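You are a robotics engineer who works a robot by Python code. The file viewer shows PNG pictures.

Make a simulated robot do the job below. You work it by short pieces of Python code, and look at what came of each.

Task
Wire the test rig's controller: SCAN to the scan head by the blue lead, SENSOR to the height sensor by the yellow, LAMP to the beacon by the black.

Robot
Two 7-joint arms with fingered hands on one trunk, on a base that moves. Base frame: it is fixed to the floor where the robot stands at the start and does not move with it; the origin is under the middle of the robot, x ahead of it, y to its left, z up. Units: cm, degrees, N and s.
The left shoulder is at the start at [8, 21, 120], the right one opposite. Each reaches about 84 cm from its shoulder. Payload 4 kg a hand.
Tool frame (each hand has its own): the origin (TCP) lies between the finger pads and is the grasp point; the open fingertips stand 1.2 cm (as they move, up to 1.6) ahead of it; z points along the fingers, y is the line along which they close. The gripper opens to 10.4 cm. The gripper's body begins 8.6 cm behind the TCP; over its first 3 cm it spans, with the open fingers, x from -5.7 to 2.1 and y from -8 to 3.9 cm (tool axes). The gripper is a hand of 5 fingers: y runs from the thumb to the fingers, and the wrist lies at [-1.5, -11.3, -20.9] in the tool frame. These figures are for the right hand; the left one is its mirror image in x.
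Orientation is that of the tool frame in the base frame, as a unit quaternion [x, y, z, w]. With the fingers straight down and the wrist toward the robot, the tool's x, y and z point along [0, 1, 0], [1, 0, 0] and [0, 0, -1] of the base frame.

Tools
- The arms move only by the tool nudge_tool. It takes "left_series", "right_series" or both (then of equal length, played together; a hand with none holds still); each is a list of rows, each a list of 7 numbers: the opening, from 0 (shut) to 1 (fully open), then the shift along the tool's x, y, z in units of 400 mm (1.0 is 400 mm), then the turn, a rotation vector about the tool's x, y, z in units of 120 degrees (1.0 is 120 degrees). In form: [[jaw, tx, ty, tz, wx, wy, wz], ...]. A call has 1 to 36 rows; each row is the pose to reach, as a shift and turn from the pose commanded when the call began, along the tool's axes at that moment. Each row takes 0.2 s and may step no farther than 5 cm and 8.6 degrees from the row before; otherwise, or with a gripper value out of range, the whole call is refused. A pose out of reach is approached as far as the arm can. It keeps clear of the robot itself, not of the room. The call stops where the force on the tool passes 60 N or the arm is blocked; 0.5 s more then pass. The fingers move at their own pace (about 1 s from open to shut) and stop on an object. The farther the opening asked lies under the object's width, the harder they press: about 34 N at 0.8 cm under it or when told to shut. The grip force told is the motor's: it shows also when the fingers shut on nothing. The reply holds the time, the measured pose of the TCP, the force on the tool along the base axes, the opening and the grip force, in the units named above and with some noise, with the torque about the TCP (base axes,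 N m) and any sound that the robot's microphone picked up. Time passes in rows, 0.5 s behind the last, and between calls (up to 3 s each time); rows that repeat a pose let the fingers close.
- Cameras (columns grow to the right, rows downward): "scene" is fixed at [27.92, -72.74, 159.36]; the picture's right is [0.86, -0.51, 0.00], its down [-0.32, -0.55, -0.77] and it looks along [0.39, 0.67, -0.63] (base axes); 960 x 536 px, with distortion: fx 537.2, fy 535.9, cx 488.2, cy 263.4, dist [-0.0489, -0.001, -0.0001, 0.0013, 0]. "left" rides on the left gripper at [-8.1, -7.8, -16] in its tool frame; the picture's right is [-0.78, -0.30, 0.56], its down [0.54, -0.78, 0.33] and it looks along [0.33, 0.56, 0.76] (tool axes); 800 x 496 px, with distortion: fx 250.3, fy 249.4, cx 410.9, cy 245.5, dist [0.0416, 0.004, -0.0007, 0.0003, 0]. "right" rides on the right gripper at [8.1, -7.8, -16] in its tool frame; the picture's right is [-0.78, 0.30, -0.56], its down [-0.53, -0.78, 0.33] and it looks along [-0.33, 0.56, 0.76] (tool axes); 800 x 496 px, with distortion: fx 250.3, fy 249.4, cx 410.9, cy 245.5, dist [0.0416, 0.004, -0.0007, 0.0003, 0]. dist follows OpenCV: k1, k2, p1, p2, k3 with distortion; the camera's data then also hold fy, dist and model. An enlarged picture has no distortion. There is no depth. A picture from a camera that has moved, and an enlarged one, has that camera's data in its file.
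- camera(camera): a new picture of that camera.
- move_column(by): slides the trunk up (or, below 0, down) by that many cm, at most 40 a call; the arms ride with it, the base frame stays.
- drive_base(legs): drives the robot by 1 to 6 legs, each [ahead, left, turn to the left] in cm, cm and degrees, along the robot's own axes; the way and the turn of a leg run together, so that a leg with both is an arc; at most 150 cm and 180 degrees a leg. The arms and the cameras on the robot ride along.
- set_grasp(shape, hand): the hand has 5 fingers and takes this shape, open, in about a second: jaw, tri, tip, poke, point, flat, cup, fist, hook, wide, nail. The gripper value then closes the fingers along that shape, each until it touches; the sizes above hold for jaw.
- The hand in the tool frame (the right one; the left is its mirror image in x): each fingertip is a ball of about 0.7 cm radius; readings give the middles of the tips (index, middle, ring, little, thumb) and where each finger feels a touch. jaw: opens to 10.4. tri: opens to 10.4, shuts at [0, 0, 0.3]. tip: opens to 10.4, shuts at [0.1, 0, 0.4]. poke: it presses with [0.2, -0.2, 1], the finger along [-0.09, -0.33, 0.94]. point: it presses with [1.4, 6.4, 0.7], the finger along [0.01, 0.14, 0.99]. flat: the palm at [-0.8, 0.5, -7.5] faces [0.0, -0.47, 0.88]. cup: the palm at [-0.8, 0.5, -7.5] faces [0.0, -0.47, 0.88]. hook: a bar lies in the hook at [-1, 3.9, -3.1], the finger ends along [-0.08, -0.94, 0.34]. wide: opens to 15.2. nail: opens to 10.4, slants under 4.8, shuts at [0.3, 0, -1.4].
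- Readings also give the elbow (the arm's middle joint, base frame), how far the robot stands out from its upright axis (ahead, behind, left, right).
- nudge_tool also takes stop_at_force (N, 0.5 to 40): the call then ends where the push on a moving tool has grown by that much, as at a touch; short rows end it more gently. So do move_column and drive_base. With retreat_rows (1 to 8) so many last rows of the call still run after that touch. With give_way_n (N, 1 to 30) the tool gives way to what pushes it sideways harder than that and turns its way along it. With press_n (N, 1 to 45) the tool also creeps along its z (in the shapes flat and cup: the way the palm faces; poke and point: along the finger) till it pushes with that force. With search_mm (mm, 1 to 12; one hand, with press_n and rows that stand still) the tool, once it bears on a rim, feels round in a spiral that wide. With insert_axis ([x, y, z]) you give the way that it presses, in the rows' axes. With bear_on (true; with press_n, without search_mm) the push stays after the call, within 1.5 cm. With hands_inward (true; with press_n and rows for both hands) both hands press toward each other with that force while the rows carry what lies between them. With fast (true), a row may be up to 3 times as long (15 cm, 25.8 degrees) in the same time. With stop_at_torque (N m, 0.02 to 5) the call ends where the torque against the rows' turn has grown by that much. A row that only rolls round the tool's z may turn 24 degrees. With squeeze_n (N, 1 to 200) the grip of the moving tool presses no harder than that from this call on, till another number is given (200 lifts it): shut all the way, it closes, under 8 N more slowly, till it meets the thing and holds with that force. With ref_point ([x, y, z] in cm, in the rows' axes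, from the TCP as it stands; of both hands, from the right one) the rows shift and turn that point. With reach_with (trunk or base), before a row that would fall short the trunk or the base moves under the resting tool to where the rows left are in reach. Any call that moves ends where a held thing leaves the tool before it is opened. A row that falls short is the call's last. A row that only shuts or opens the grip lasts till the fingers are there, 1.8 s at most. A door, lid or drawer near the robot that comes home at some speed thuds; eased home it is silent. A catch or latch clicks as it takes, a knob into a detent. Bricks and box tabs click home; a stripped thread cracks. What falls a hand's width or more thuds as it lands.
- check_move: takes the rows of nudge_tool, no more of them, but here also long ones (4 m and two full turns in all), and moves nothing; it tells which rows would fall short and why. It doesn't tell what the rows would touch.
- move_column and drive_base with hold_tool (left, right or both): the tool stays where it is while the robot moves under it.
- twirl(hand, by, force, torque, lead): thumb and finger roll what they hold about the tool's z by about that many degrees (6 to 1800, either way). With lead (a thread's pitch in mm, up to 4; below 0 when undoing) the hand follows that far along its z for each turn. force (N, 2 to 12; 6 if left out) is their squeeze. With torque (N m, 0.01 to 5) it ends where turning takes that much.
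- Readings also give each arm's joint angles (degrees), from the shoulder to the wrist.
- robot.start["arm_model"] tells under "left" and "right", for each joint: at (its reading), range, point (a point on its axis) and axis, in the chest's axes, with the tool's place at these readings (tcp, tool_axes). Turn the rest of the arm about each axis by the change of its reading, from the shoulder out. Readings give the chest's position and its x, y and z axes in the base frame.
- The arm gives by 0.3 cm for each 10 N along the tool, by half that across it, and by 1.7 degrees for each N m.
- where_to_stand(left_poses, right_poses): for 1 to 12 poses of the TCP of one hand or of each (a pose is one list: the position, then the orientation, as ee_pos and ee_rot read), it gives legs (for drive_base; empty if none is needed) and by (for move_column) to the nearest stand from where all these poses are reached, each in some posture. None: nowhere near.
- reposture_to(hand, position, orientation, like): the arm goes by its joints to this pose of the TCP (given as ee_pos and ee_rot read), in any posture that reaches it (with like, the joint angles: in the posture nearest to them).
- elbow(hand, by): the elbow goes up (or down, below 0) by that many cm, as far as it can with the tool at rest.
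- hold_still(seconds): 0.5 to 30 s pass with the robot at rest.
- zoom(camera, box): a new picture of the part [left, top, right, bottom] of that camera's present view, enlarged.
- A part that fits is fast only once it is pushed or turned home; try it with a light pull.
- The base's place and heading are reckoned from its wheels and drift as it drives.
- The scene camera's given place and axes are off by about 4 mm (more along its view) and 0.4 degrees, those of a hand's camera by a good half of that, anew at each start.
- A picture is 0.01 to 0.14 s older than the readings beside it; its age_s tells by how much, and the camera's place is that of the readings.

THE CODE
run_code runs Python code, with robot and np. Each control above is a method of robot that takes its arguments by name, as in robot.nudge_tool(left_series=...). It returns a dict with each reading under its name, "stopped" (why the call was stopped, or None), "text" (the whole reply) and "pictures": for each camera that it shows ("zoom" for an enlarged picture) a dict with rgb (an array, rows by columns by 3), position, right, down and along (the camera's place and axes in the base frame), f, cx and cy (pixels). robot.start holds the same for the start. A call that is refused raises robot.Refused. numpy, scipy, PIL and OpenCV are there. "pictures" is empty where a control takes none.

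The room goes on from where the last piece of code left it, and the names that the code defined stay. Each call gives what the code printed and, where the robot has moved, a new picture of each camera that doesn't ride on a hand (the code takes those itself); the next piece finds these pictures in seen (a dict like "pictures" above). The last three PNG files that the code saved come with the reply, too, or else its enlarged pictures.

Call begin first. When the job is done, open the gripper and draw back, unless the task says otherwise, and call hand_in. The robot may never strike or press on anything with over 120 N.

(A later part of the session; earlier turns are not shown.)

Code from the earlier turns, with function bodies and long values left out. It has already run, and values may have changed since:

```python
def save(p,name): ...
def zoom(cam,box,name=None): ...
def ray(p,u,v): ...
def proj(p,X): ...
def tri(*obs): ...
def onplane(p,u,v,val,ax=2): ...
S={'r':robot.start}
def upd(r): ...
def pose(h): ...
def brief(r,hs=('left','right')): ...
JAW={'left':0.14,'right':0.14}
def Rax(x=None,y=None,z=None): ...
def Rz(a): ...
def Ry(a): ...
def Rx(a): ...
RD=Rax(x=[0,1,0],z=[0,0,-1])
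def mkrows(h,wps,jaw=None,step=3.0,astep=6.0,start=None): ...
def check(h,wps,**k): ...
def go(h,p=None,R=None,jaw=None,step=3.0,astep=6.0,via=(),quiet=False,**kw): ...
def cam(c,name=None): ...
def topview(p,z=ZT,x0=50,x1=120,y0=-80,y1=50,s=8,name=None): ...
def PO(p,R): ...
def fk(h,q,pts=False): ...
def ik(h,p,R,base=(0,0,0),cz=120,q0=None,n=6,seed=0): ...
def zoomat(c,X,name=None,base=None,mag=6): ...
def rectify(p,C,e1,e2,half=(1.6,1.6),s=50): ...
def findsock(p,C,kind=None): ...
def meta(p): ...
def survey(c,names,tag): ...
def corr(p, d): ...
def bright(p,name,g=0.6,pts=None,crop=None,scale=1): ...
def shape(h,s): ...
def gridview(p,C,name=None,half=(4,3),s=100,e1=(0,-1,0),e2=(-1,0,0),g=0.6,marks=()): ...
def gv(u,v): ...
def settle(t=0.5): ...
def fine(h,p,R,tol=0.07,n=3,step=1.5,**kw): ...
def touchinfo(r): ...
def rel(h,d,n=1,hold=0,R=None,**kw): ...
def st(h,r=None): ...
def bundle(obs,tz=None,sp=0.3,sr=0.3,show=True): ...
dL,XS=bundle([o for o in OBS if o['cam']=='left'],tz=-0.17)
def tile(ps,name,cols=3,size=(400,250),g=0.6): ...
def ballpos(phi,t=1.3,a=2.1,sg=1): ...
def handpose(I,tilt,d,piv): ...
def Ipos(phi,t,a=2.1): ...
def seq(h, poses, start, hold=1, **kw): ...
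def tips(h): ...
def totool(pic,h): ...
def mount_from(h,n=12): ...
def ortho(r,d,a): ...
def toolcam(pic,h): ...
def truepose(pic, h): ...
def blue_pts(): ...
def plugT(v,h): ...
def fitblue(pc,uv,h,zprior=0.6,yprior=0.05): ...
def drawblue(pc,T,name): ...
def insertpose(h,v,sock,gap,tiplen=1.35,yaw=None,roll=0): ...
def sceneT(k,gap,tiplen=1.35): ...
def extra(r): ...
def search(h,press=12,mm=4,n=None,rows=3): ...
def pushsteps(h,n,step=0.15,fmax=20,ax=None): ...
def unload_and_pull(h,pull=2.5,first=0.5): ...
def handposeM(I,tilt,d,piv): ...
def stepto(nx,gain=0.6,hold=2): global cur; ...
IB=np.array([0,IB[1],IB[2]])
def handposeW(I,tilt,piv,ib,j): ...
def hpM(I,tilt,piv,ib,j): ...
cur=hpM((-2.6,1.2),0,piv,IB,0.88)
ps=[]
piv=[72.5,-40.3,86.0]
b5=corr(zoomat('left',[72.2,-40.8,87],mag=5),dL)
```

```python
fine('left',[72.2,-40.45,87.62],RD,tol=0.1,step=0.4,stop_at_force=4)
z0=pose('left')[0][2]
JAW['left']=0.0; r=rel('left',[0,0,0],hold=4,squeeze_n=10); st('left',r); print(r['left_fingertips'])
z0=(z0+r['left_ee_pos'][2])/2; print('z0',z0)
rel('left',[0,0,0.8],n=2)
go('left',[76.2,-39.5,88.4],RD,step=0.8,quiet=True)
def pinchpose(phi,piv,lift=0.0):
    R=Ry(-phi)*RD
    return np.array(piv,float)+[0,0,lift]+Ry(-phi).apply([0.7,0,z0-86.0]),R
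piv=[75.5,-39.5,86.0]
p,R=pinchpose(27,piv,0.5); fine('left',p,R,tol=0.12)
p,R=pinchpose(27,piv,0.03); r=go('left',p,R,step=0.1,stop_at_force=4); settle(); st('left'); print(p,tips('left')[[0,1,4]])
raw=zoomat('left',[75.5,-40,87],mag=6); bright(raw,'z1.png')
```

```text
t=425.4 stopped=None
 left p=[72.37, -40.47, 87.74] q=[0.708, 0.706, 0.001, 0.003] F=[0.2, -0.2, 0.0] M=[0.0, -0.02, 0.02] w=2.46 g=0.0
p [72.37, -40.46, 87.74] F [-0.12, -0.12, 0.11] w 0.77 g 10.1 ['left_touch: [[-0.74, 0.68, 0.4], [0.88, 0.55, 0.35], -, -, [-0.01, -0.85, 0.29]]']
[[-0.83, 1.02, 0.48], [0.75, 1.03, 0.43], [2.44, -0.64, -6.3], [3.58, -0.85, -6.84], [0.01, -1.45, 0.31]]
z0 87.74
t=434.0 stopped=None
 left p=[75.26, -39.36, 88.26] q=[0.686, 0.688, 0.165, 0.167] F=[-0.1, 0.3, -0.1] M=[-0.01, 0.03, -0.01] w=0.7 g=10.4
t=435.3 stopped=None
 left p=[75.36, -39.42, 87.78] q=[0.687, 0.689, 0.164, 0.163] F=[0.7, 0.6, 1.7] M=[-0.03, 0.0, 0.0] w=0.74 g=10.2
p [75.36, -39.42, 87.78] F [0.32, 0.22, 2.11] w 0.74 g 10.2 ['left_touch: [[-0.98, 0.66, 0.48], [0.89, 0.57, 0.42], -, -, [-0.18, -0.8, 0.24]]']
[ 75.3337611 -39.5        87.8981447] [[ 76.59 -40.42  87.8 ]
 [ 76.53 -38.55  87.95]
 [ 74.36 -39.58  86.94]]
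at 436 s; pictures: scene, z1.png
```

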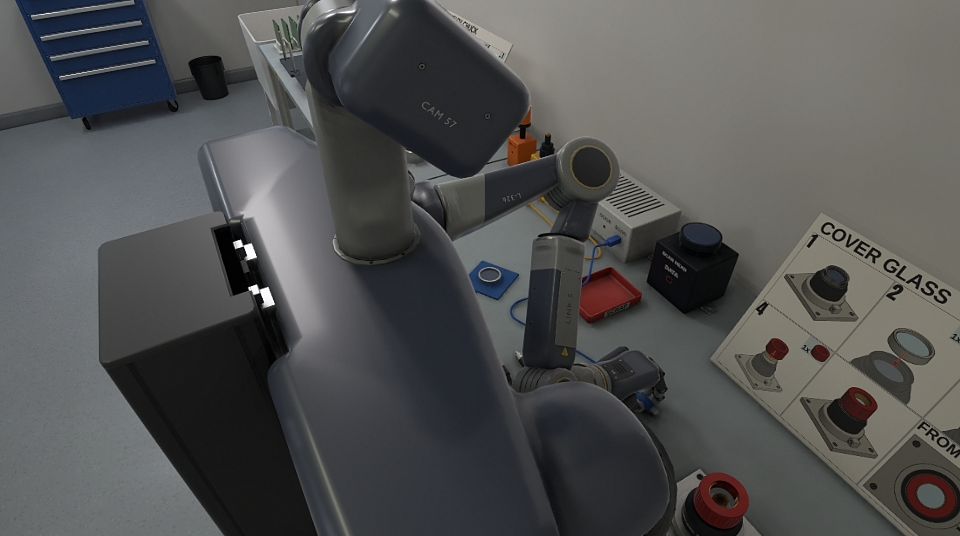

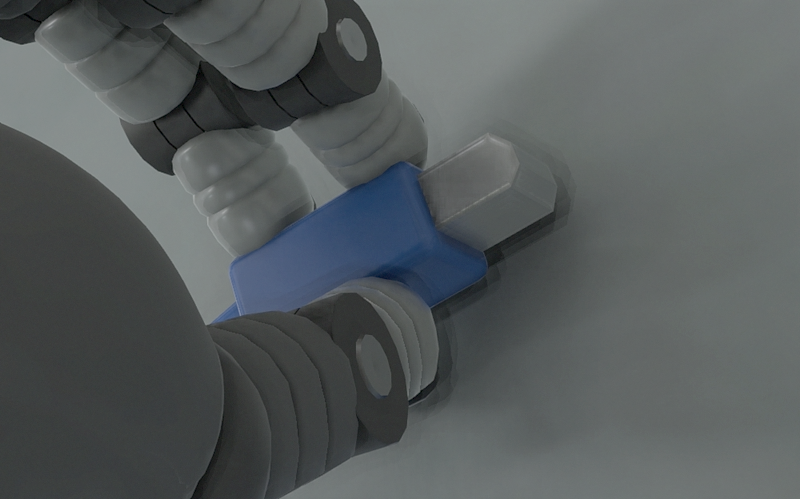

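```python
def hpF(I,tilt,d,piv): return hpM(I,tilt,piv,np.array([0,d/2-0.05,0.42]),float((d-1.45)/10.2))
piv=[75.45,-39.45,86.0]
cur=(pose('left')[0],Ry(-27)*RD,0)
ps=[]
for phi,t,tilt,d in [(27,1.15,26,2.8),(34,1.15,24,2.8),(43,1.15,22,3.15),(55,1.15,18,3.15),(68,1.15,14,3.15),(80,1.1,10,3.15)]:
    stepto(hpF(Ipos(phi,t),tilt,d,piv)); ps.append(zoomat('left',[75,-40,87],mag=7))
tile(ps,'t.png'); print(tips('left')[[0,1,4]])
```

```text
p [75.39, -39.39, 87.77] F [0.42, -0.01, 1.97] w 1.29 g 0.1 ['left_touch: [-, -, -, -, [-0.43, -1.6, 1.07]]']
    err [-0.01  0.06  0.01]
p [75.11, -39.67, 88.03] F [0.17, -0.04, 0.23] w 1.4 g 0.1 []
    err [-0.03 -0.22  0.07]
p [74.71, -39.42, 88.04] F [-0.1, 0.19, -0.09] w 1.64 g 0.1 ['left_touch: [-, [0.87, 1.25, 0.97], -, -, -]']
    err [ 0.08  0.03 -0.05]
p [74.11, -39.51, 88.28] F [0.04, -0.03, -0.29] w 1.6 g 0.0 []
    err [-0.02 -0.06 -0.03]
p [73.47, -39.41, 88.47] F [-0.03, -0.81, -0.1] w 1.6 g 0.1 []
    err [-0.12  0.04  0.05]
p [73.05, -39.48, 88.51] F [-0.1, -0.11, 1.37] w 1.65 g 0.1 ['left_touch: [-, [1.18, 1.39, 1.21], -, -, -]']
    err [-0.11 -0.03  0.1 ]
[[ 74.75 -40.35  88.39]
 [ 74.66 -38.6   88.42]
 [ 71.52 -39.47  87.89]]
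at 441 s; pictures: scene, t.png
```

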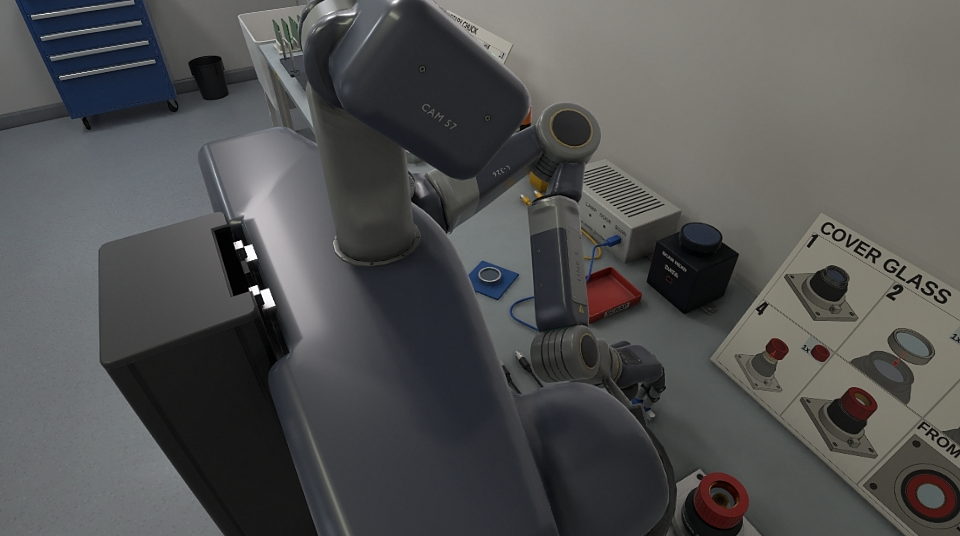

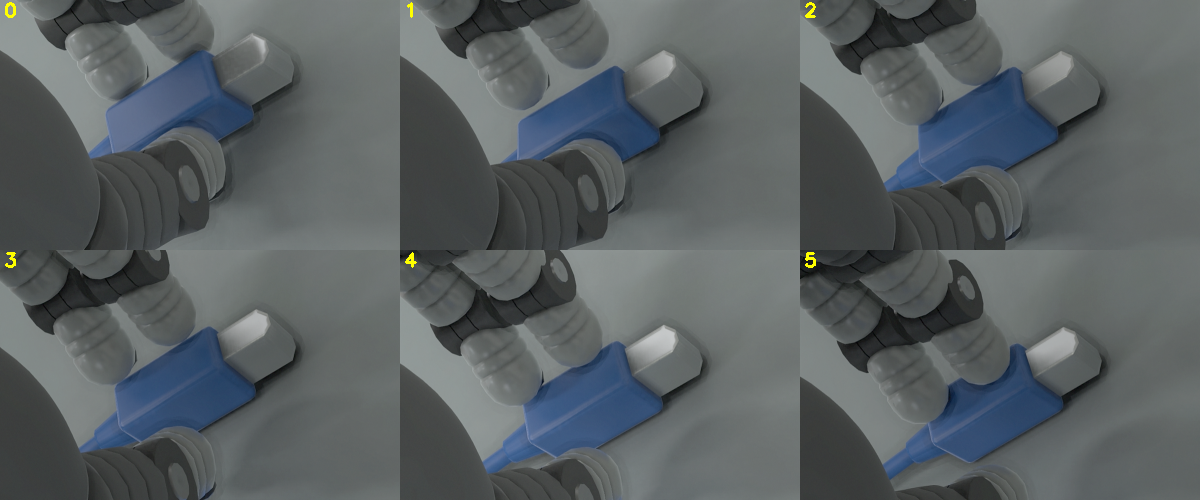

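```python
rel('left',[0,0,2],n=3)
JAW['left']=0.36
fine('left',[75,-39.5,90.5],RD,tol=0.2); print(S['r']['left_fingertips'])
b5=corr(zoomat('left',[75,-39.5,87],mag=4),dL); gridview(b5,[75,-39,87.55],'z1.png',half=(5,3),s=90); cam('left','l.png');
```

```text
t=443.8 stopped=None
 left p=[75.19, -39.48, 90.54] q=[0.709, 0.705, 0.001, 0.001] F=[-0.9, -0.3, 0.9] M=[-0.01, 0.03, -0.02] w=3.63 g=0.0
[[-0.81, 2.58, 0.45], [0.93, 2.62, 0.4], [2.55, -0.63, -5.51], [3.59, -0.79, -6.27], [0.01, -2.71, 0.3]]
at 444 s; pictures: scene, z1.png, l.png
```

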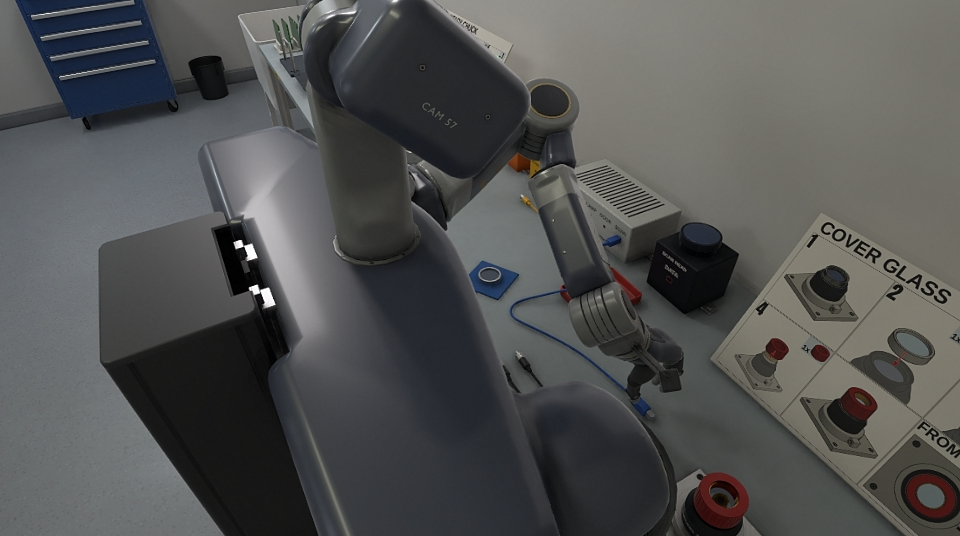

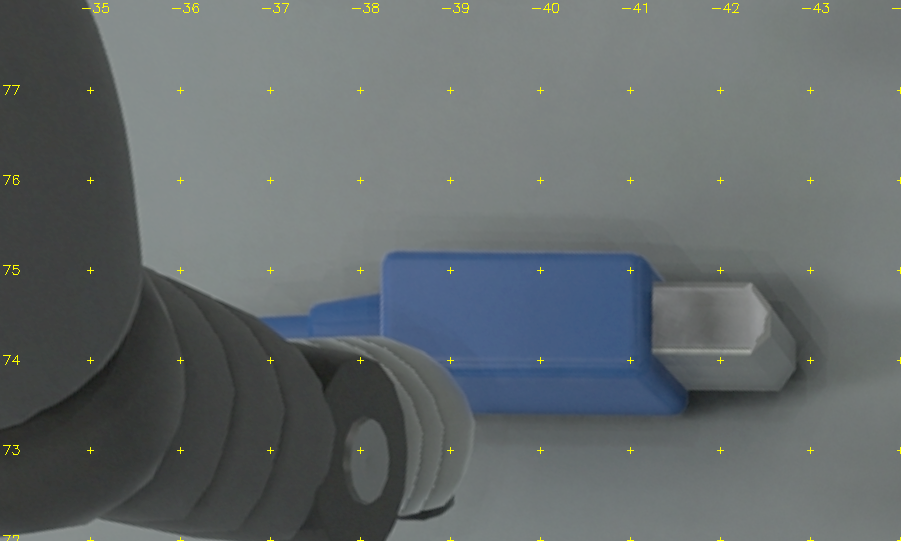

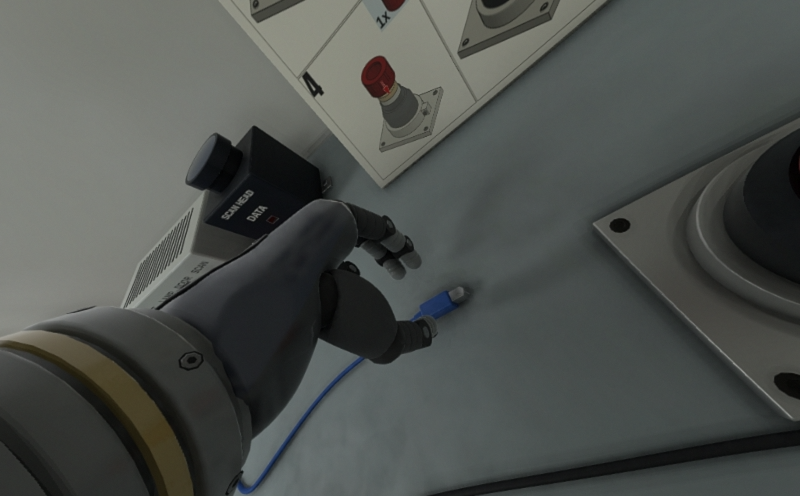

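```python
piv=[73.8,-39.6,86.0]; ib=np.array([0,2.6,0.42])
cur=hpM((-2.45,0.92),0,piv,ib,0.36)
fine('left',cur[0],cur[1],tol=0.08,step=0.5,stop_at_force=4); st('left'); print(tips('left')[[0,1,4]])
ps=[zoomat('left',[73.8,-40,87],mag=7)]
L=[hpM(I,0,piv,ib,0.36) for I in [(-1.95,1.3),(-1.4,1.85),(-0.6,2.25),(0.3,2.35),(0.8,2.3)]]
r=seq('left',L,(pose('left')[0],cur[1]),hold=1); cur=L[-1]; st('left',r); print(tips('left')[[0,1,4]])
ps.append(zoomat('left',[73.8,-40,87],mag=7)); tile(ps,'t.png',cols=2,size=(600,375))
```

```text
t=448.6 stopped=None
 left p=[73.46, -39.45, 87.34] q=[0.707, 0.707, 0.0, -0.001] F=[0.9, 0.0, -0.5] M=[0.01, -0.04, 0.01] w=3.63 g=0.1
p [73.46, -39.45, 87.34] F [-0.11, -0.3, -0.04] w 3.63 g 0.1 []
[[ 76.04 -40.26  86.89]
 [ 76.08 -38.52  86.94]
 [ 70.75 -39.44  87.04]]
p [70.43, -39.69, 88.97] F [0.1, 0.4, 0.3] w 3.65 g 0.0 ['left_touch: [[-1.17, 2.69, 1.26], -, -, -, -]']
[[ 73.01 -40.5   88.52]
 [ 73.05 -38.76  88.58]
 [ 67.72 -39.68  88.67]]
at 450 s; pictures: scene, t.png
```

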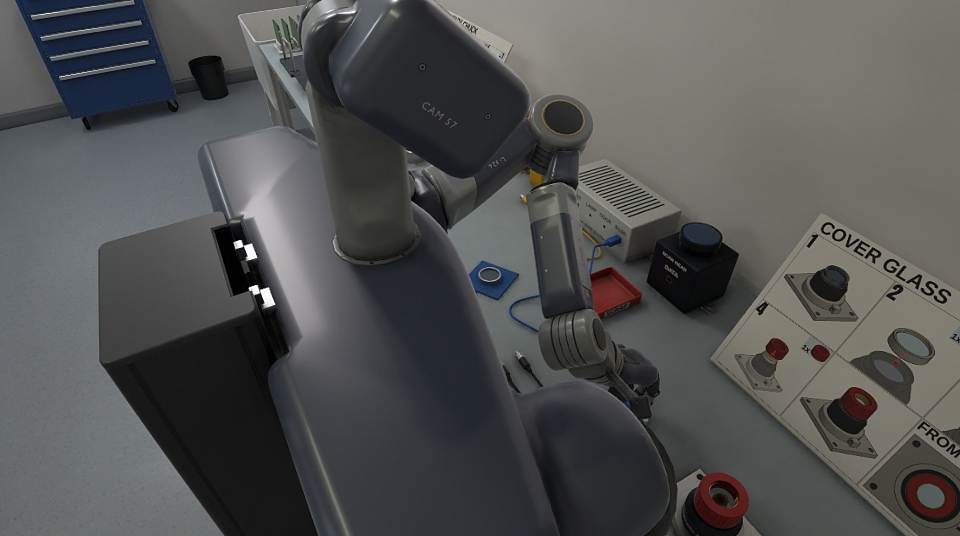

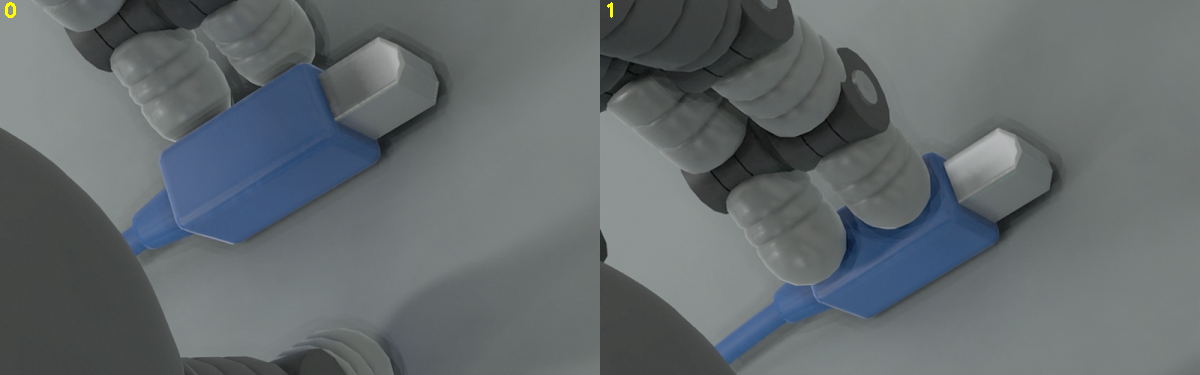

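```python
rel('left',[0,0,1.5],n=3)
JAW['left']=0.03
fine('left',[69.8,-39.7,89.8],Ry(-12)*RD,tol=0.2)
b5=corr(zoomat('left',[73,-39.8,87],mag=4),dL); gridview(b5,[73,-40,87.55],'z1.png',half=(4,3),s=90);
```

```text
t=453.8 stopped=None
 left p=[69.73, -39.6, 89.86] q=[0.702, 0.704, 0.076, 0.074] F=[-0.5, 0.0, -0.7] M=[-0.02, -0.01, -0.01] w=0.42 g=0.0
at 454 s; pictures: scene, z1.png
```

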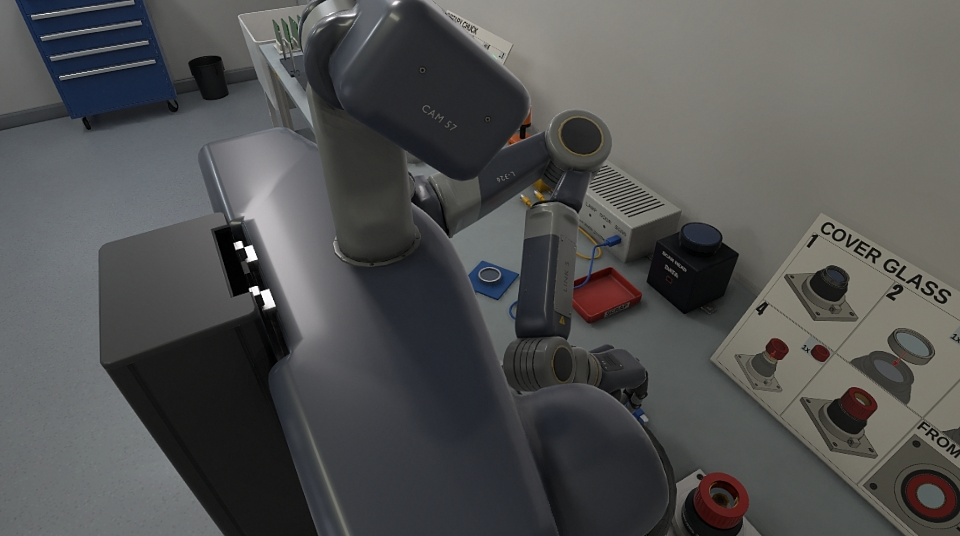

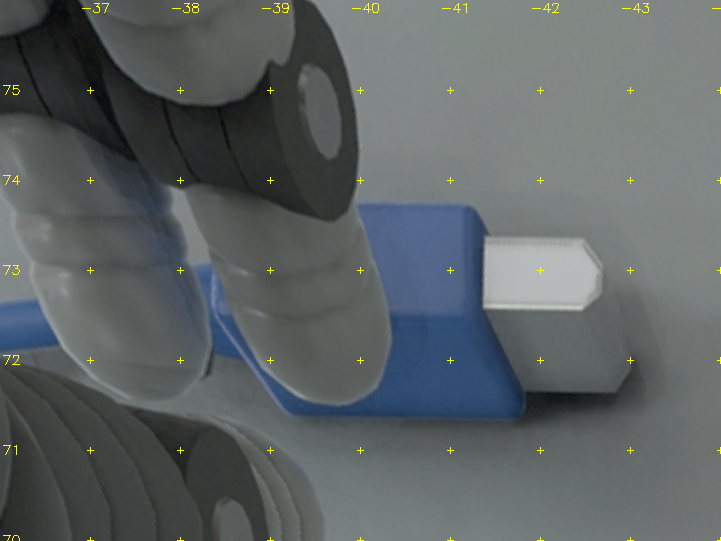

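```python
piv=[73.73,-39.85,85.93]
cur=handpose((-2.55,1.47),18,1.756,piv)
fine('left',cur[0],cur[1],tol=0.1,step=0.6); st('left')
ps=[]
for phi,t,tilt,d in [(0,1.42,18,1.756),(12,1.35,20,1.756),(25,1.3,22,1.756),(36,1.25,22,1.756)]:
    stepto(handpose(Ipos(phi,t),tilt,d,piv),hold=1)
    ps.append(zoomat('left',[73.4,-40.7,87],mag=7))
tile(ps,'t.png',cols=2,size=(600,375))
```

```text
t=455.6 stopped=None
 left p=[70.27, -39.9, 87.57] q=[0.7, 0.697, 0.11, 0.111] F=[-0.7, 0.3, 0.2] M=[0.03, -0.01, 0.0] w=0.42 g=0.0
p [70.27, -39.9, 87.57] F [-0.14, 0.18, -0.33] w 0.42 g 0.0 []
p [70.9, -39.63, 87.52] F [0.1, -0.1, 1.1] w 0.46 g 0.1 ['left_touch: [-, -, -, -, [-0.31, -1.33, 1.21]]']
    err [0.19 0.22 0.03]
p [71.09, -39.9, 87.84] F [-0.3, 0.8, 0.4] w 0.46 g 0.2 []
    err [ 0.06 -0.05  0.04]
p [71.45, -40.04, 87.99] F [-0.8, 0.6, -0.3] w 0.46 g 0.0 []
    err [-0.   -0.19 -0.08]
p [71.84, -39.91, 88.22] F [-0.3, 0.1, 0.6] w 0.46 g 0.2 []
    err [-0.   -0.06 -0.03]
at 458 s; pictures: scene, t.png
```

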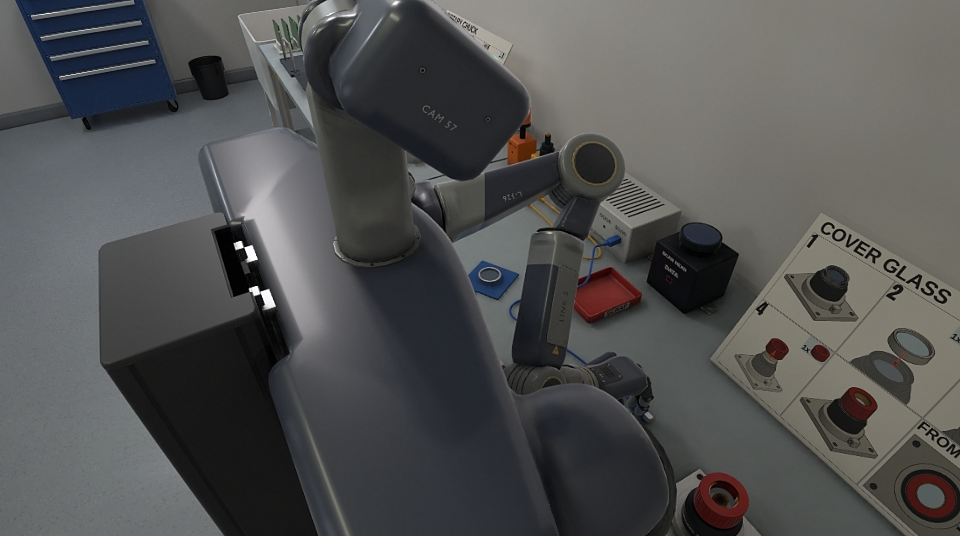

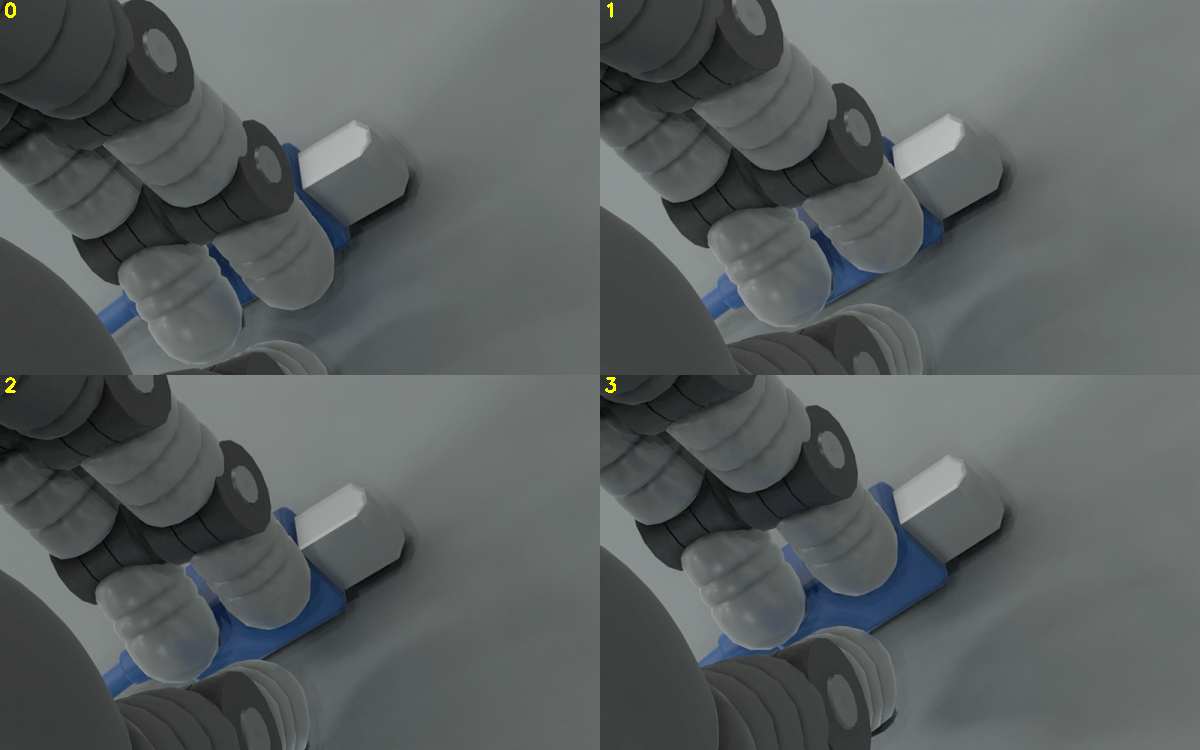

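```python
rel('left',[-0.5,0,5],n=4)
shape('left','tip')
JAW['left']=0.165; r=rel('left',[0,0,0],hold=6); print(r['left_fingertips'])
RQ=Ry(-28)*RD
fine('left',[73,-39.8,89.6],RQ,tol=0.2); print(S['r']['left_joint angles'],S['r']['left_fingertips'])
b5=corr(zoomat('left',[74,-39.8,87],mag=4),dL); gridview(b5,[74,-40,87.55],'z1.png',half=(4,3),s=90);
```

```text
[[-0.11, 5.73, 0.28], [0.91, -0.39, -4.72], [2.45, -0.75, -5.55], [3.64, -0.8, -6.19], [0.03, -5.78, 0.23]] 9.8
[[0.06, 1.52, 0.4], [0.91, -0.39, -4.72], [2.45, -0.75, -5.55], [3.72, -0.78, -6.2], [-0.01, -1.7, 0.27]]
t=467.0 stopped=None
 left p=[73.08, -39.81, 89.52] q=[0.688, 0.685, 0.167, 0.17] F=[-0.3, 0.0, -0.3] M=[0.01, 0.0, 0.01] w=1.87 g=0.1
[-15.0, 92.2, -133.2, 114.5, 30.3, -102.8, 146.5] [[0.06, 1.52, 0.4], [0.91, -0.39, -4.72], [2.45, -0.75, -5.55], [3.72, -0.78, -6.2], [-0.01, -1.7, 0.27]]
at 467 s; pictures: scene, z1.png
```

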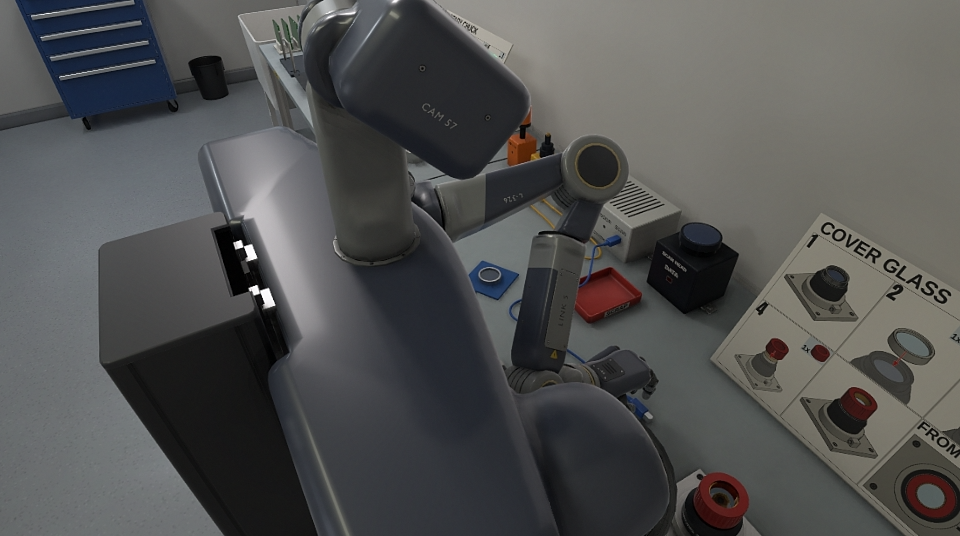

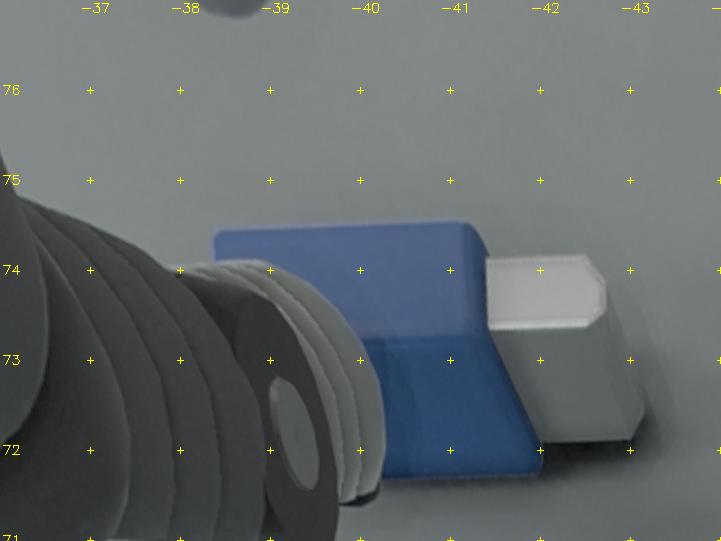

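```python
RQ=Ry(-27.5)*RD; ib=np.array([0.02,1.52,0.4]); piv=np.array([74.5,-39.95,86.0])
fine('left',piv+[-0.42,0,2.6]-RQ.apply(ib),RQ,tol=0.08,step=0.4); print(tips('left')[[0,4]])
for i in range(12):
    r=rel('left',[0,0,-0.06],hold=3); st('left',r)
    if r['left_mean force'][2]>2.0: break
print(tips('left')[[0,4]])
ps=[]
for i in range(3):
    r=rel('left',[0.33,0,0],hold=1); st('left',r); print('   ',tips('left')[[0,4]].tolist())
    ps.append(zoomat('left',[74.3,-40.7,87],mag=7))
tile(ps,'t.png')
```

```text
t=470.4 stopped=None
 left p=[72.55, -40.08, 88.22] q=[0.688, 0.686, 0.168, 0.168] F=[0.0, -0.2, -0.5] M=[-0.05, 0.02, -0.01] w=1.87 g=0.2
[[ 74.08 -40.02  88.57]
 [ 71.17 -40.09  87.2 ]]
p [72.56, -40.08, 88.22] F [-0.13, -0.01, -0.13] w 1.87 g 0.0 []
p [72.77, -40.22, 88.17] F [-0.15, -0.13, 0.26] w 1.87 g 0.1 []
p [72.65, -40.06, 88.13] F [0.14, 0.0, 0.21] w 1.87 g 0.1 []
p [72.66, -40.06, 88.06] F [-0.08, -0.1, 0.28] w 1.87 g 0.0 []
p [72.66, -40.06, 88.07] F [0.15, 0.2, 0.03] w 1.87 g 0.1 []
p [72.52, -40.07, 87.91] F [0.18, 0.0, 0.56] w 1.87 g 0.1 ['left_touch: [-, -, -, -, [-0.35, -2.03, 1.21]]']
p [72.48, -40.1, 87.93] F [-0.91, 0.26, 1.91] w 1.6 g 0.1 ['left_touch: [-, -, -, -, [-0.43, -1.79, 1.32]]']
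p [72.54, -40.07, 87.86] F [-0.47, -0.34, 2.76] w 1.89 g 0.0 ['left_touch: [-, -, -, -, [-0.42, -1.92, 1.22]]']
[[ 74.07 -40.01  88.2 ]
 [ 71.3  -40.06  86.86]]
p [72.8, -40.16, 88.15] F [-1.9, 0.3, 5.2] w 1.83 g 0.0 ['left_touch: [-, -, -, -, [-0.3, -2.02, 1.18]]']
    [[74.33, -40.1, 88.49], [71.37, -40.12, 87.14]]
p [73.12, -40.1, 88.08] F [-1.3, -0.3, 5.9] w 1.78 g 0.2 ['left_touch: [-, -, -, -, [-0.47, -1.85, 1.15]]']
    [[74.65, -40.04, 88.42], [71.84, -40.15, 87.09]]
p [73.42, -40.17, 87.96] F [-2.6, -0.2, 5.9] w 1.78 g 0.0 ['left_touch: [-, -, -, -, [-0.37, -1.95, 1.17]]']
    [[74.95, -40.11, 88.3], [72.12, -40.14, 86.9]]
at 480 s; pictures: scene, t.png
```

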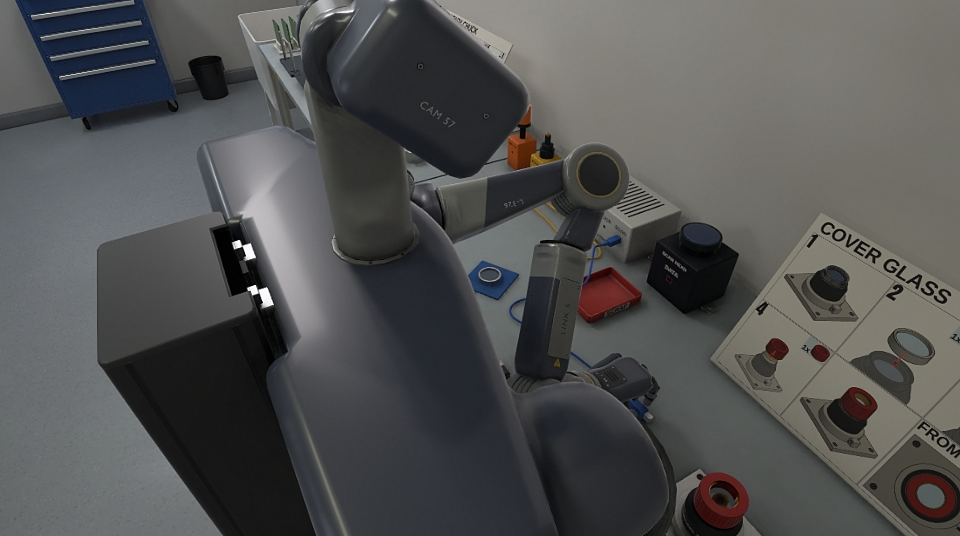

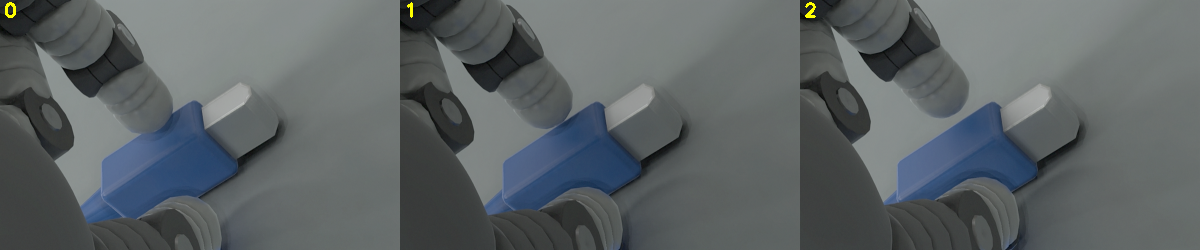

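```python
rel('left',[-0.6,0,0.9],n=3,hold=1)
RQ=Ry(-21.5)*RD
fine('left',piv+[-0.42,0,2.9]-RQ.apply(ib),RQ,tol=0.1,step=0.4); print(tips('left')[[0,4]])
b5=corr(zoomat('left',[74,-39.8,87],mag=5),dL); gridview(b5,[74,-40,87.55],'z1.png',half=(4,3),s=90);
```

```text
t=483.2 stopped=None
 left p=[72.55, -39.95, 88.7] q=[0.693, 0.696, 0.132, 0.132] F=[0.5, 0.3, -1.0] M=[0.04, 0.04, -0.03] w=1.84 g=0.0
[[ 74.11 -39.88  88.89]
 [ 71.15 -39.93  87.78]]
at 483 s; pictures: scene, z1.png
```

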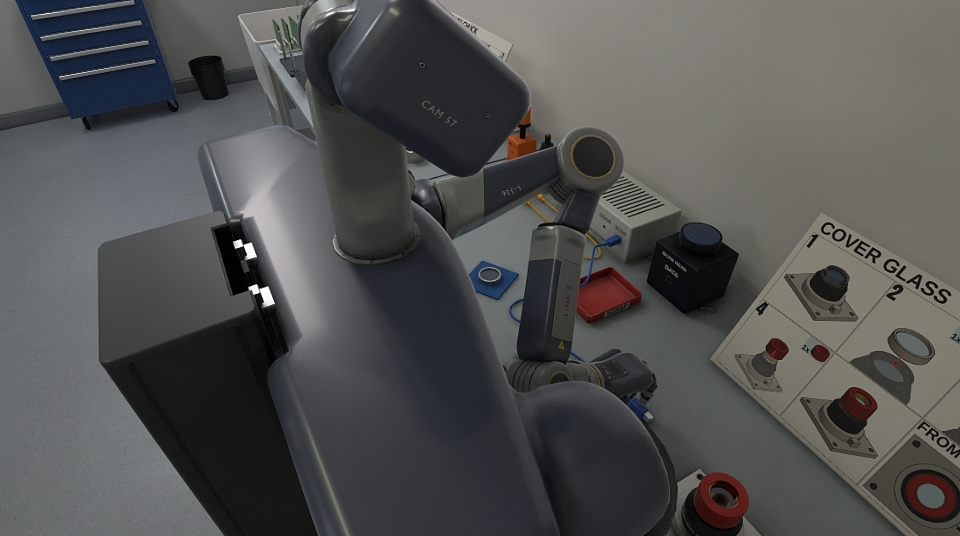

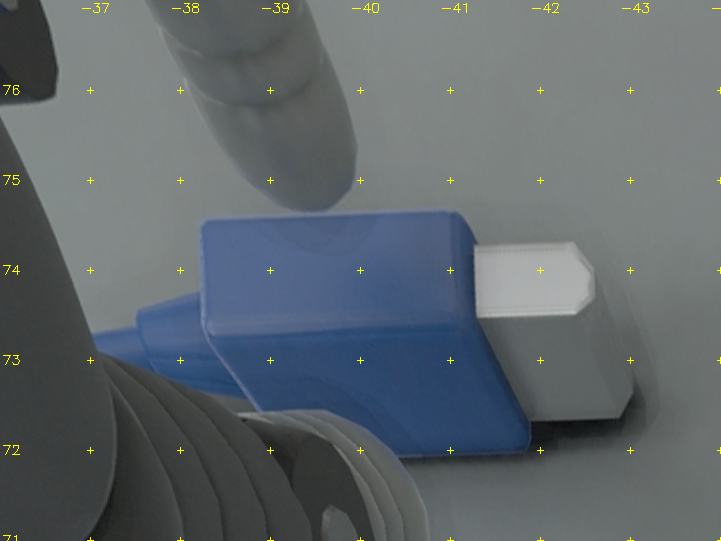

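```python
rel('left',[0.0,0.1,-0.4],hold=2)
for i in range(12):
    r=rel('left',[0,0,-0.06],hold=3); st('left',r)
    if r['left_mean force'][2]>2.0: break
print(tips('left')[[0,4]])
ps=[]
for i in range(3):
    r=rel('left',[0.33,0,0],hold=1); st('left',r); print('   ',tips('left')[[0,4]].tolist())
    ps.append(zoomat('left',[74.3,-40.7,87],mag=7))
tile(ps,'t.png')
```

```text
p [72.55, -39.87, 88.44] F [-0.38, -0.14, 0.07] w 1.84 g 0.1 []
p [72.47, -39.96, 88.17] F [0.13, -0.04, 0.09] w 1.84 g 0.0 []
p [72.48, -39.99, 88.12] F [0.09, -0.04, -0.24] w 1.84 g 0.1 []
p [72.44, -39.86, 88.15] F [0.11, -0.38, 0.28] w 1.85 g 0.1 ['left_touch: [[-0.34, 1.66, 1.23], -, -, -, -]']
p [72.44, -39.89, 88.13] F [-0.42, 0.12, 3.13] w 1.77 g 0.1 ['left_touch: [[-0.27, 1.82, 1.21], -, -, -, -]']
[[ 74.06 -39.88  88.33]
 [ 71.04 -39.86  87.21]]
p [72.83, -39.8, 88.05] F [0.3, -1.3, 2.4] w 1.84 g 0.0 ['left_touch: [[-0.16, 1.58, 1.03], -, -, -, -]']
    [[74.32, -39.79, 88.19], [71.43, -39.77, 87.13]]
p [73.12, -39.84, 88.13] F [-0.6, 0.5, 3.9] w 1.47 g 0.1 ['left_touch: [[0.07, 1.18, 0.85], -, -, -, -]']
    [[74.8, -39.87, 88.24], [71.72, -39.81, 87.21]]
p [73.47, -40.07, 87.99] F [0.1, -0.2, 2.8] w 1.83 g 0.2 ['left_touch: [[-0.02, 1.13, 0.77], -, -, -, -]']
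    [[75.03, -40.04, 88.18], [72.07, -40.05, 87.07]]
at 491 s; pictures: scene, t.png
```

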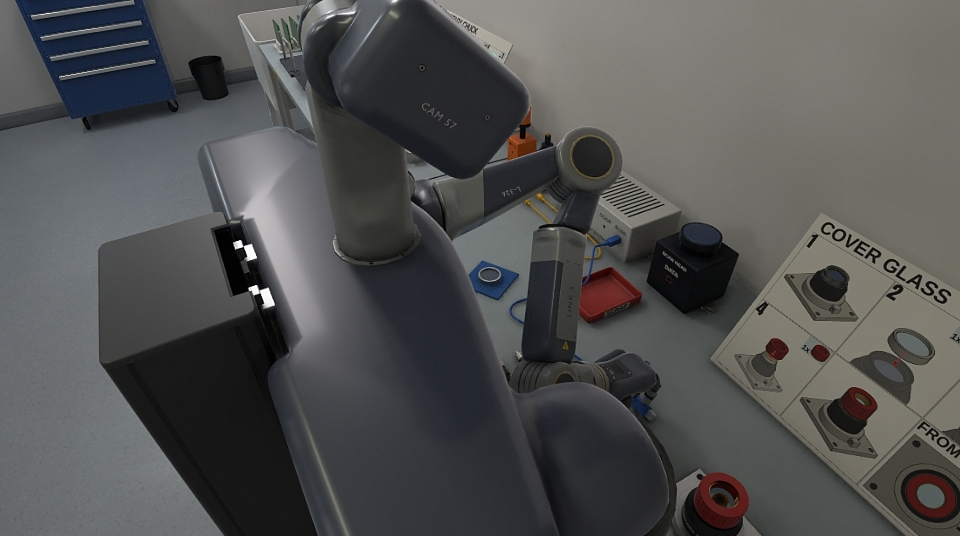

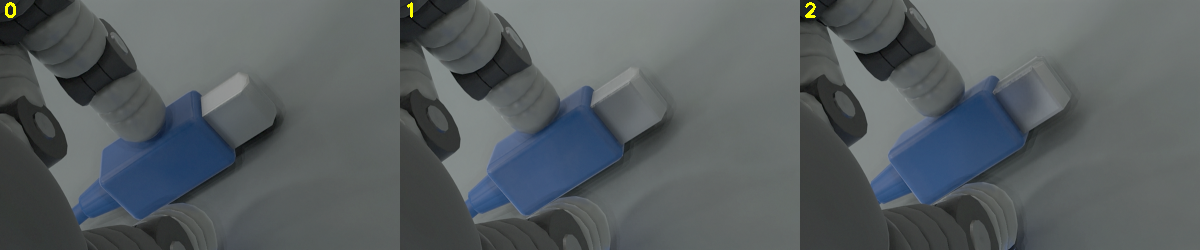

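```python
q1=corr(zoomat('left',[74.3,-40.5,87],mag=8),dL); 
def tiltT(px,py,phi,yaw):
    def T(a):  # a in the flat-plug frame: (along, broad direction +-.8, narrow direction +-.7)
        loc=np.array([a[2]-0.7,-a[0],a[1]+0.8]); return np.array([px,py,86.0])+Rz(yaw).apply(Ry(phi).apply(loc))
    return T
drawblue(q1,tiltT(74.6,-41.35,35,2),'z1.png'); bright(q1,'z2.png')
```

```text
at 491 s; pictures: z1.png, z2.png
```

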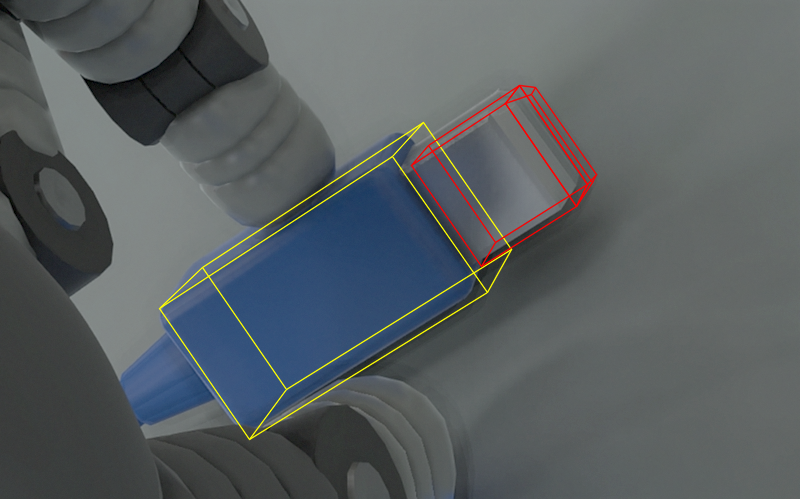

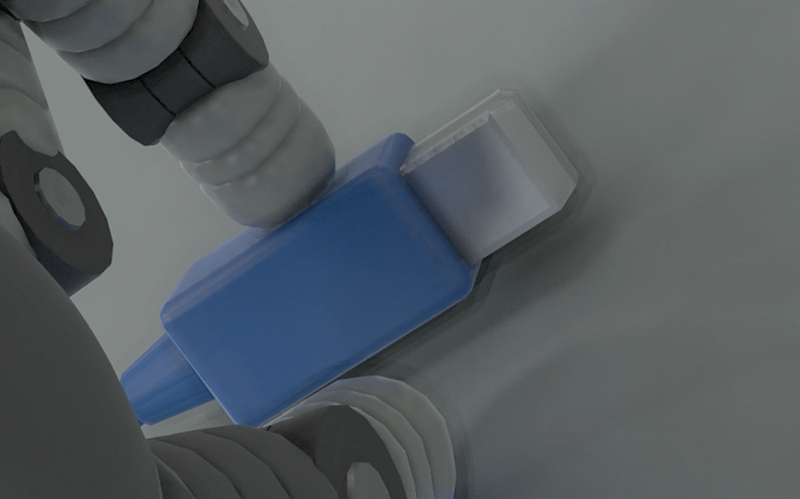

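```python
piv=[74.6,-39.95,86.0]
def hpT(I,tilt,d,piv):
    R=Ry(-tilt)*RD
    return np.array(piv,float)+np.array([I[0],0,I[1]])-R.apply([0.02,d/2-0.09,0.4]),R,float((d-1.54)/10.2)
cur=(pose('left')[0]+[0,0,-0.1],RQ,0)
nx=hpT((0.78,2.08),23,2.88,piv); print(nx[0]-cur[0])
r=seq('left',[(nx[0],nx[1],JAW['left']),nx],cur[:2],hold=2); cur=nx; st('left',r); print(tips('left')[[0,4]].tolist())
q1=corr(zoomat('left',[74.3,-40.5,87],mag=8),dL); drawblue(q1,tiltT(74.6,-41.25,45,2),'z1.png')
```

```text
[0.511026   0.1        0.03071492]
p [74.05, -39.7, 87.91] F [-0.28, -0.03, 1.17] w 1.48 g 4.4 ['left_touch: [[-0.16, 0.77, 0.67], -, -, -, [0.02, -0.54, 0.46]]']
[[75.17, -39.79, 87.99], [73.23, -39.78, 87.33]]
at 493 s; pictures: scene, z1.png
```

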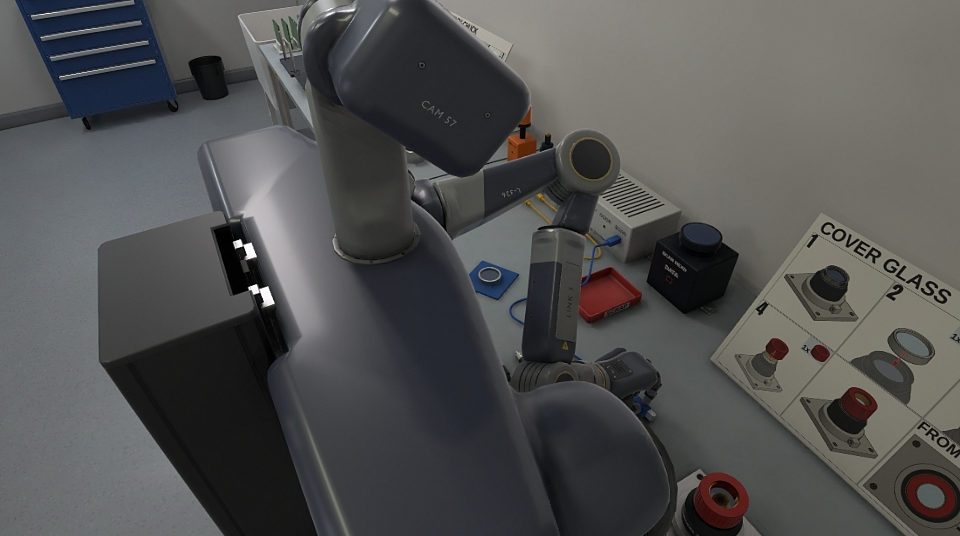

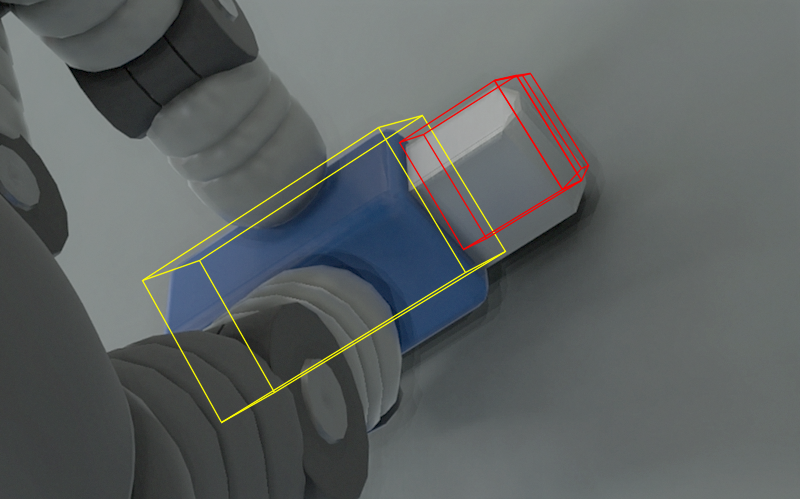

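```python
JAW['left']=0.3; r=rel('left',[0,0,0],hold=3,squeeze_n=18); rel('left',[0,0,5],n=4)
go('left',[74,-39.8,94],RD,quiet=True)
shape('left','tri')
JAW['left']=0.25; r=rel('left',[0,0,0],hold=5)
fine('left',[74.3,-39.8,90.5],RD,tol=0.2)
b5=corr(zoomat('left',[74.3,-39.8,87],mag=4),dL); gridview(b5,[74.3,-40,87.55],'z1.png',half=(4,3),s=90);
qL=S['r']['left_joint angles']; print(qL)
base=(34.2,-37.7,0)
qR=[10,90,-100,110,55,-90,110]
for a in (30,40):
    print('pick',a,ik('right',[75,-33,87.3],Rx(a)*RD,base,cz=119,q0=qR,n=1)[0])
for Pt in ([74,-30,102],[78,-30,102],[78,-33,106]):
  for rr in (-30,-45,-60):
    print(Pt,rr,'R',ik('right',np.array(Pt)+[0,-2.3,0],Ry(rr)*Rx(35)*RD,base,cz=119,q0=qR,n=1)[0],'L',ik('left',Pt,Ry(rr+90)*Rx(-15)*RD,base,cz=119,q0=qL,n=1)[0])
```

```text
[[-0.81, 5.77, 0.33], [0.9, 5.22, 0.37], [2.47, -0.7, -5.6], [3.73, -0.89, -6.25], [-0.06, -5.91, 0.24]] 9.38
t=502.7 stopped=None
 left p=[74.24, -39.88, 90.55] q=[0.707, 0.707, 0.0, 0.0] F=[-0.2, 0.1, -0.8] M=[0.0, 0.02, -0.03] w=2.51 g=0.0
[3.7, 100.5, -115.7, 110.6, 54.2, -76.2, 117.8]
pick 30 (0.01, 34, [37.0, 15.0, -79.0, 113.0, 5.0, -71.0, 58.0], [47.0, -65.0, 90.0])
pick 40 (0.0, 34, [58.0, 22.0, -100.0, 113.0, 14.0, -56.0, 66.0], [46.0, -70.0, 91.0])
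[74, -30, 102] -30 R (0.0, 16, [40.0, 29.0, -96.0, 131.0, -18.0, -67.0, 75.0], [52.0, -70.0, 93.0]) L (0.0, 17, [31.0, 93.0, -88.0, 78.0, 117.0, -98.0, 61.0], [67.0, 0.0, 121.0])
[74, -30, 102] -45 R (0.01, 19, [42.0, 44.0, -117.0, 128.0, -43.0, -66.0, 101.0], [57.0, -75.0, 98.0]) L (0.0, 24, [36.0, 93.0, -83.0, 92.0, 106.0, -91.0, 66.0], [65.0, 3.0, 121.0])
[74, -30, 102] -60 R (0.0, 19, [49.0, 42.0, -128.0, 121.0, -70.0, -61.0, 111.0], [55.0, -75.0, 97.0]) L (0.0, 30, [41.0, 93.0, -80.0, 105.0, 94.0, -85.0, 73.0], [63.0, 4.0, 120.0])
[78, -30, 102] -30 R (0.0, 22, [36.0, 41.0, -91.0, 125.0, -10.0, -64.0, 82.0], [57.0, -72.0, 96.0]) L (0.0, 15, [25.0, 93.0, -89.0, 66.0, 116.0, -100.0, 55.0], [68.0, -2.0, 121.0])
[78, -30, 102] -45 R (0.01, 24, [41.0, 48.0, -110.0, 123.0, -37.0, -60.0, 102.0], [58.0, -75.0, 99.0]) L (0.0, 23, [32.0, 93.0, -84.0, 81.0, 106.0, -92.0, 61.0], [66.0, 1.0, 121.0])
[78, -30, 102] -60 R (0.0, 28, [53.0, 36.0, -119.0, 117.0, -68.0, -47.0, 109.0], [52.0, -74.0, 95.0]) L (0.0, 30, [38.0, 93.0, -80.0, 96.0, 93.0, -85.0, 67.0], [64.0, 3.0, 120.0])
[78, -33, 106] -30 R (0.0, 16, [33.0, 31.0, -73.0, 131.0, 1.0, -69.0, 61.0], [53.0, -68.0, 93.0]) L (0.0, 12, [21.0, 97.0, -86.0, 63.0, 119.0, -103.0, 59.0], [69.0, -4.0, 122.0])
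[78, -33, 106] -45 R (0.0, 17, [48.0, 46.0, -103.0, 130.0, -26.0, -56.0, 90.0], [55.0, -76.0, 99.0]) L (0.0, 19, [27.0, 97.0, -80.0, 78.0, 108.0, -96.0, 64.0], [68.0, -2.0, 122.0])
[78, -33, 106] -60 R (0.01, 22, [51.0, 50.0, -117.0, 125.0, -57.0, -54.0, 109.0], [55.0, -78.0, 100.0]) L (0.0, 26, [32.0, 96.0, -76.0, 92.0, 96.0, -89.0, 70.0], [66.0, 1.0, 122.0])
at 503 s; pictures: scene, z1.png
```

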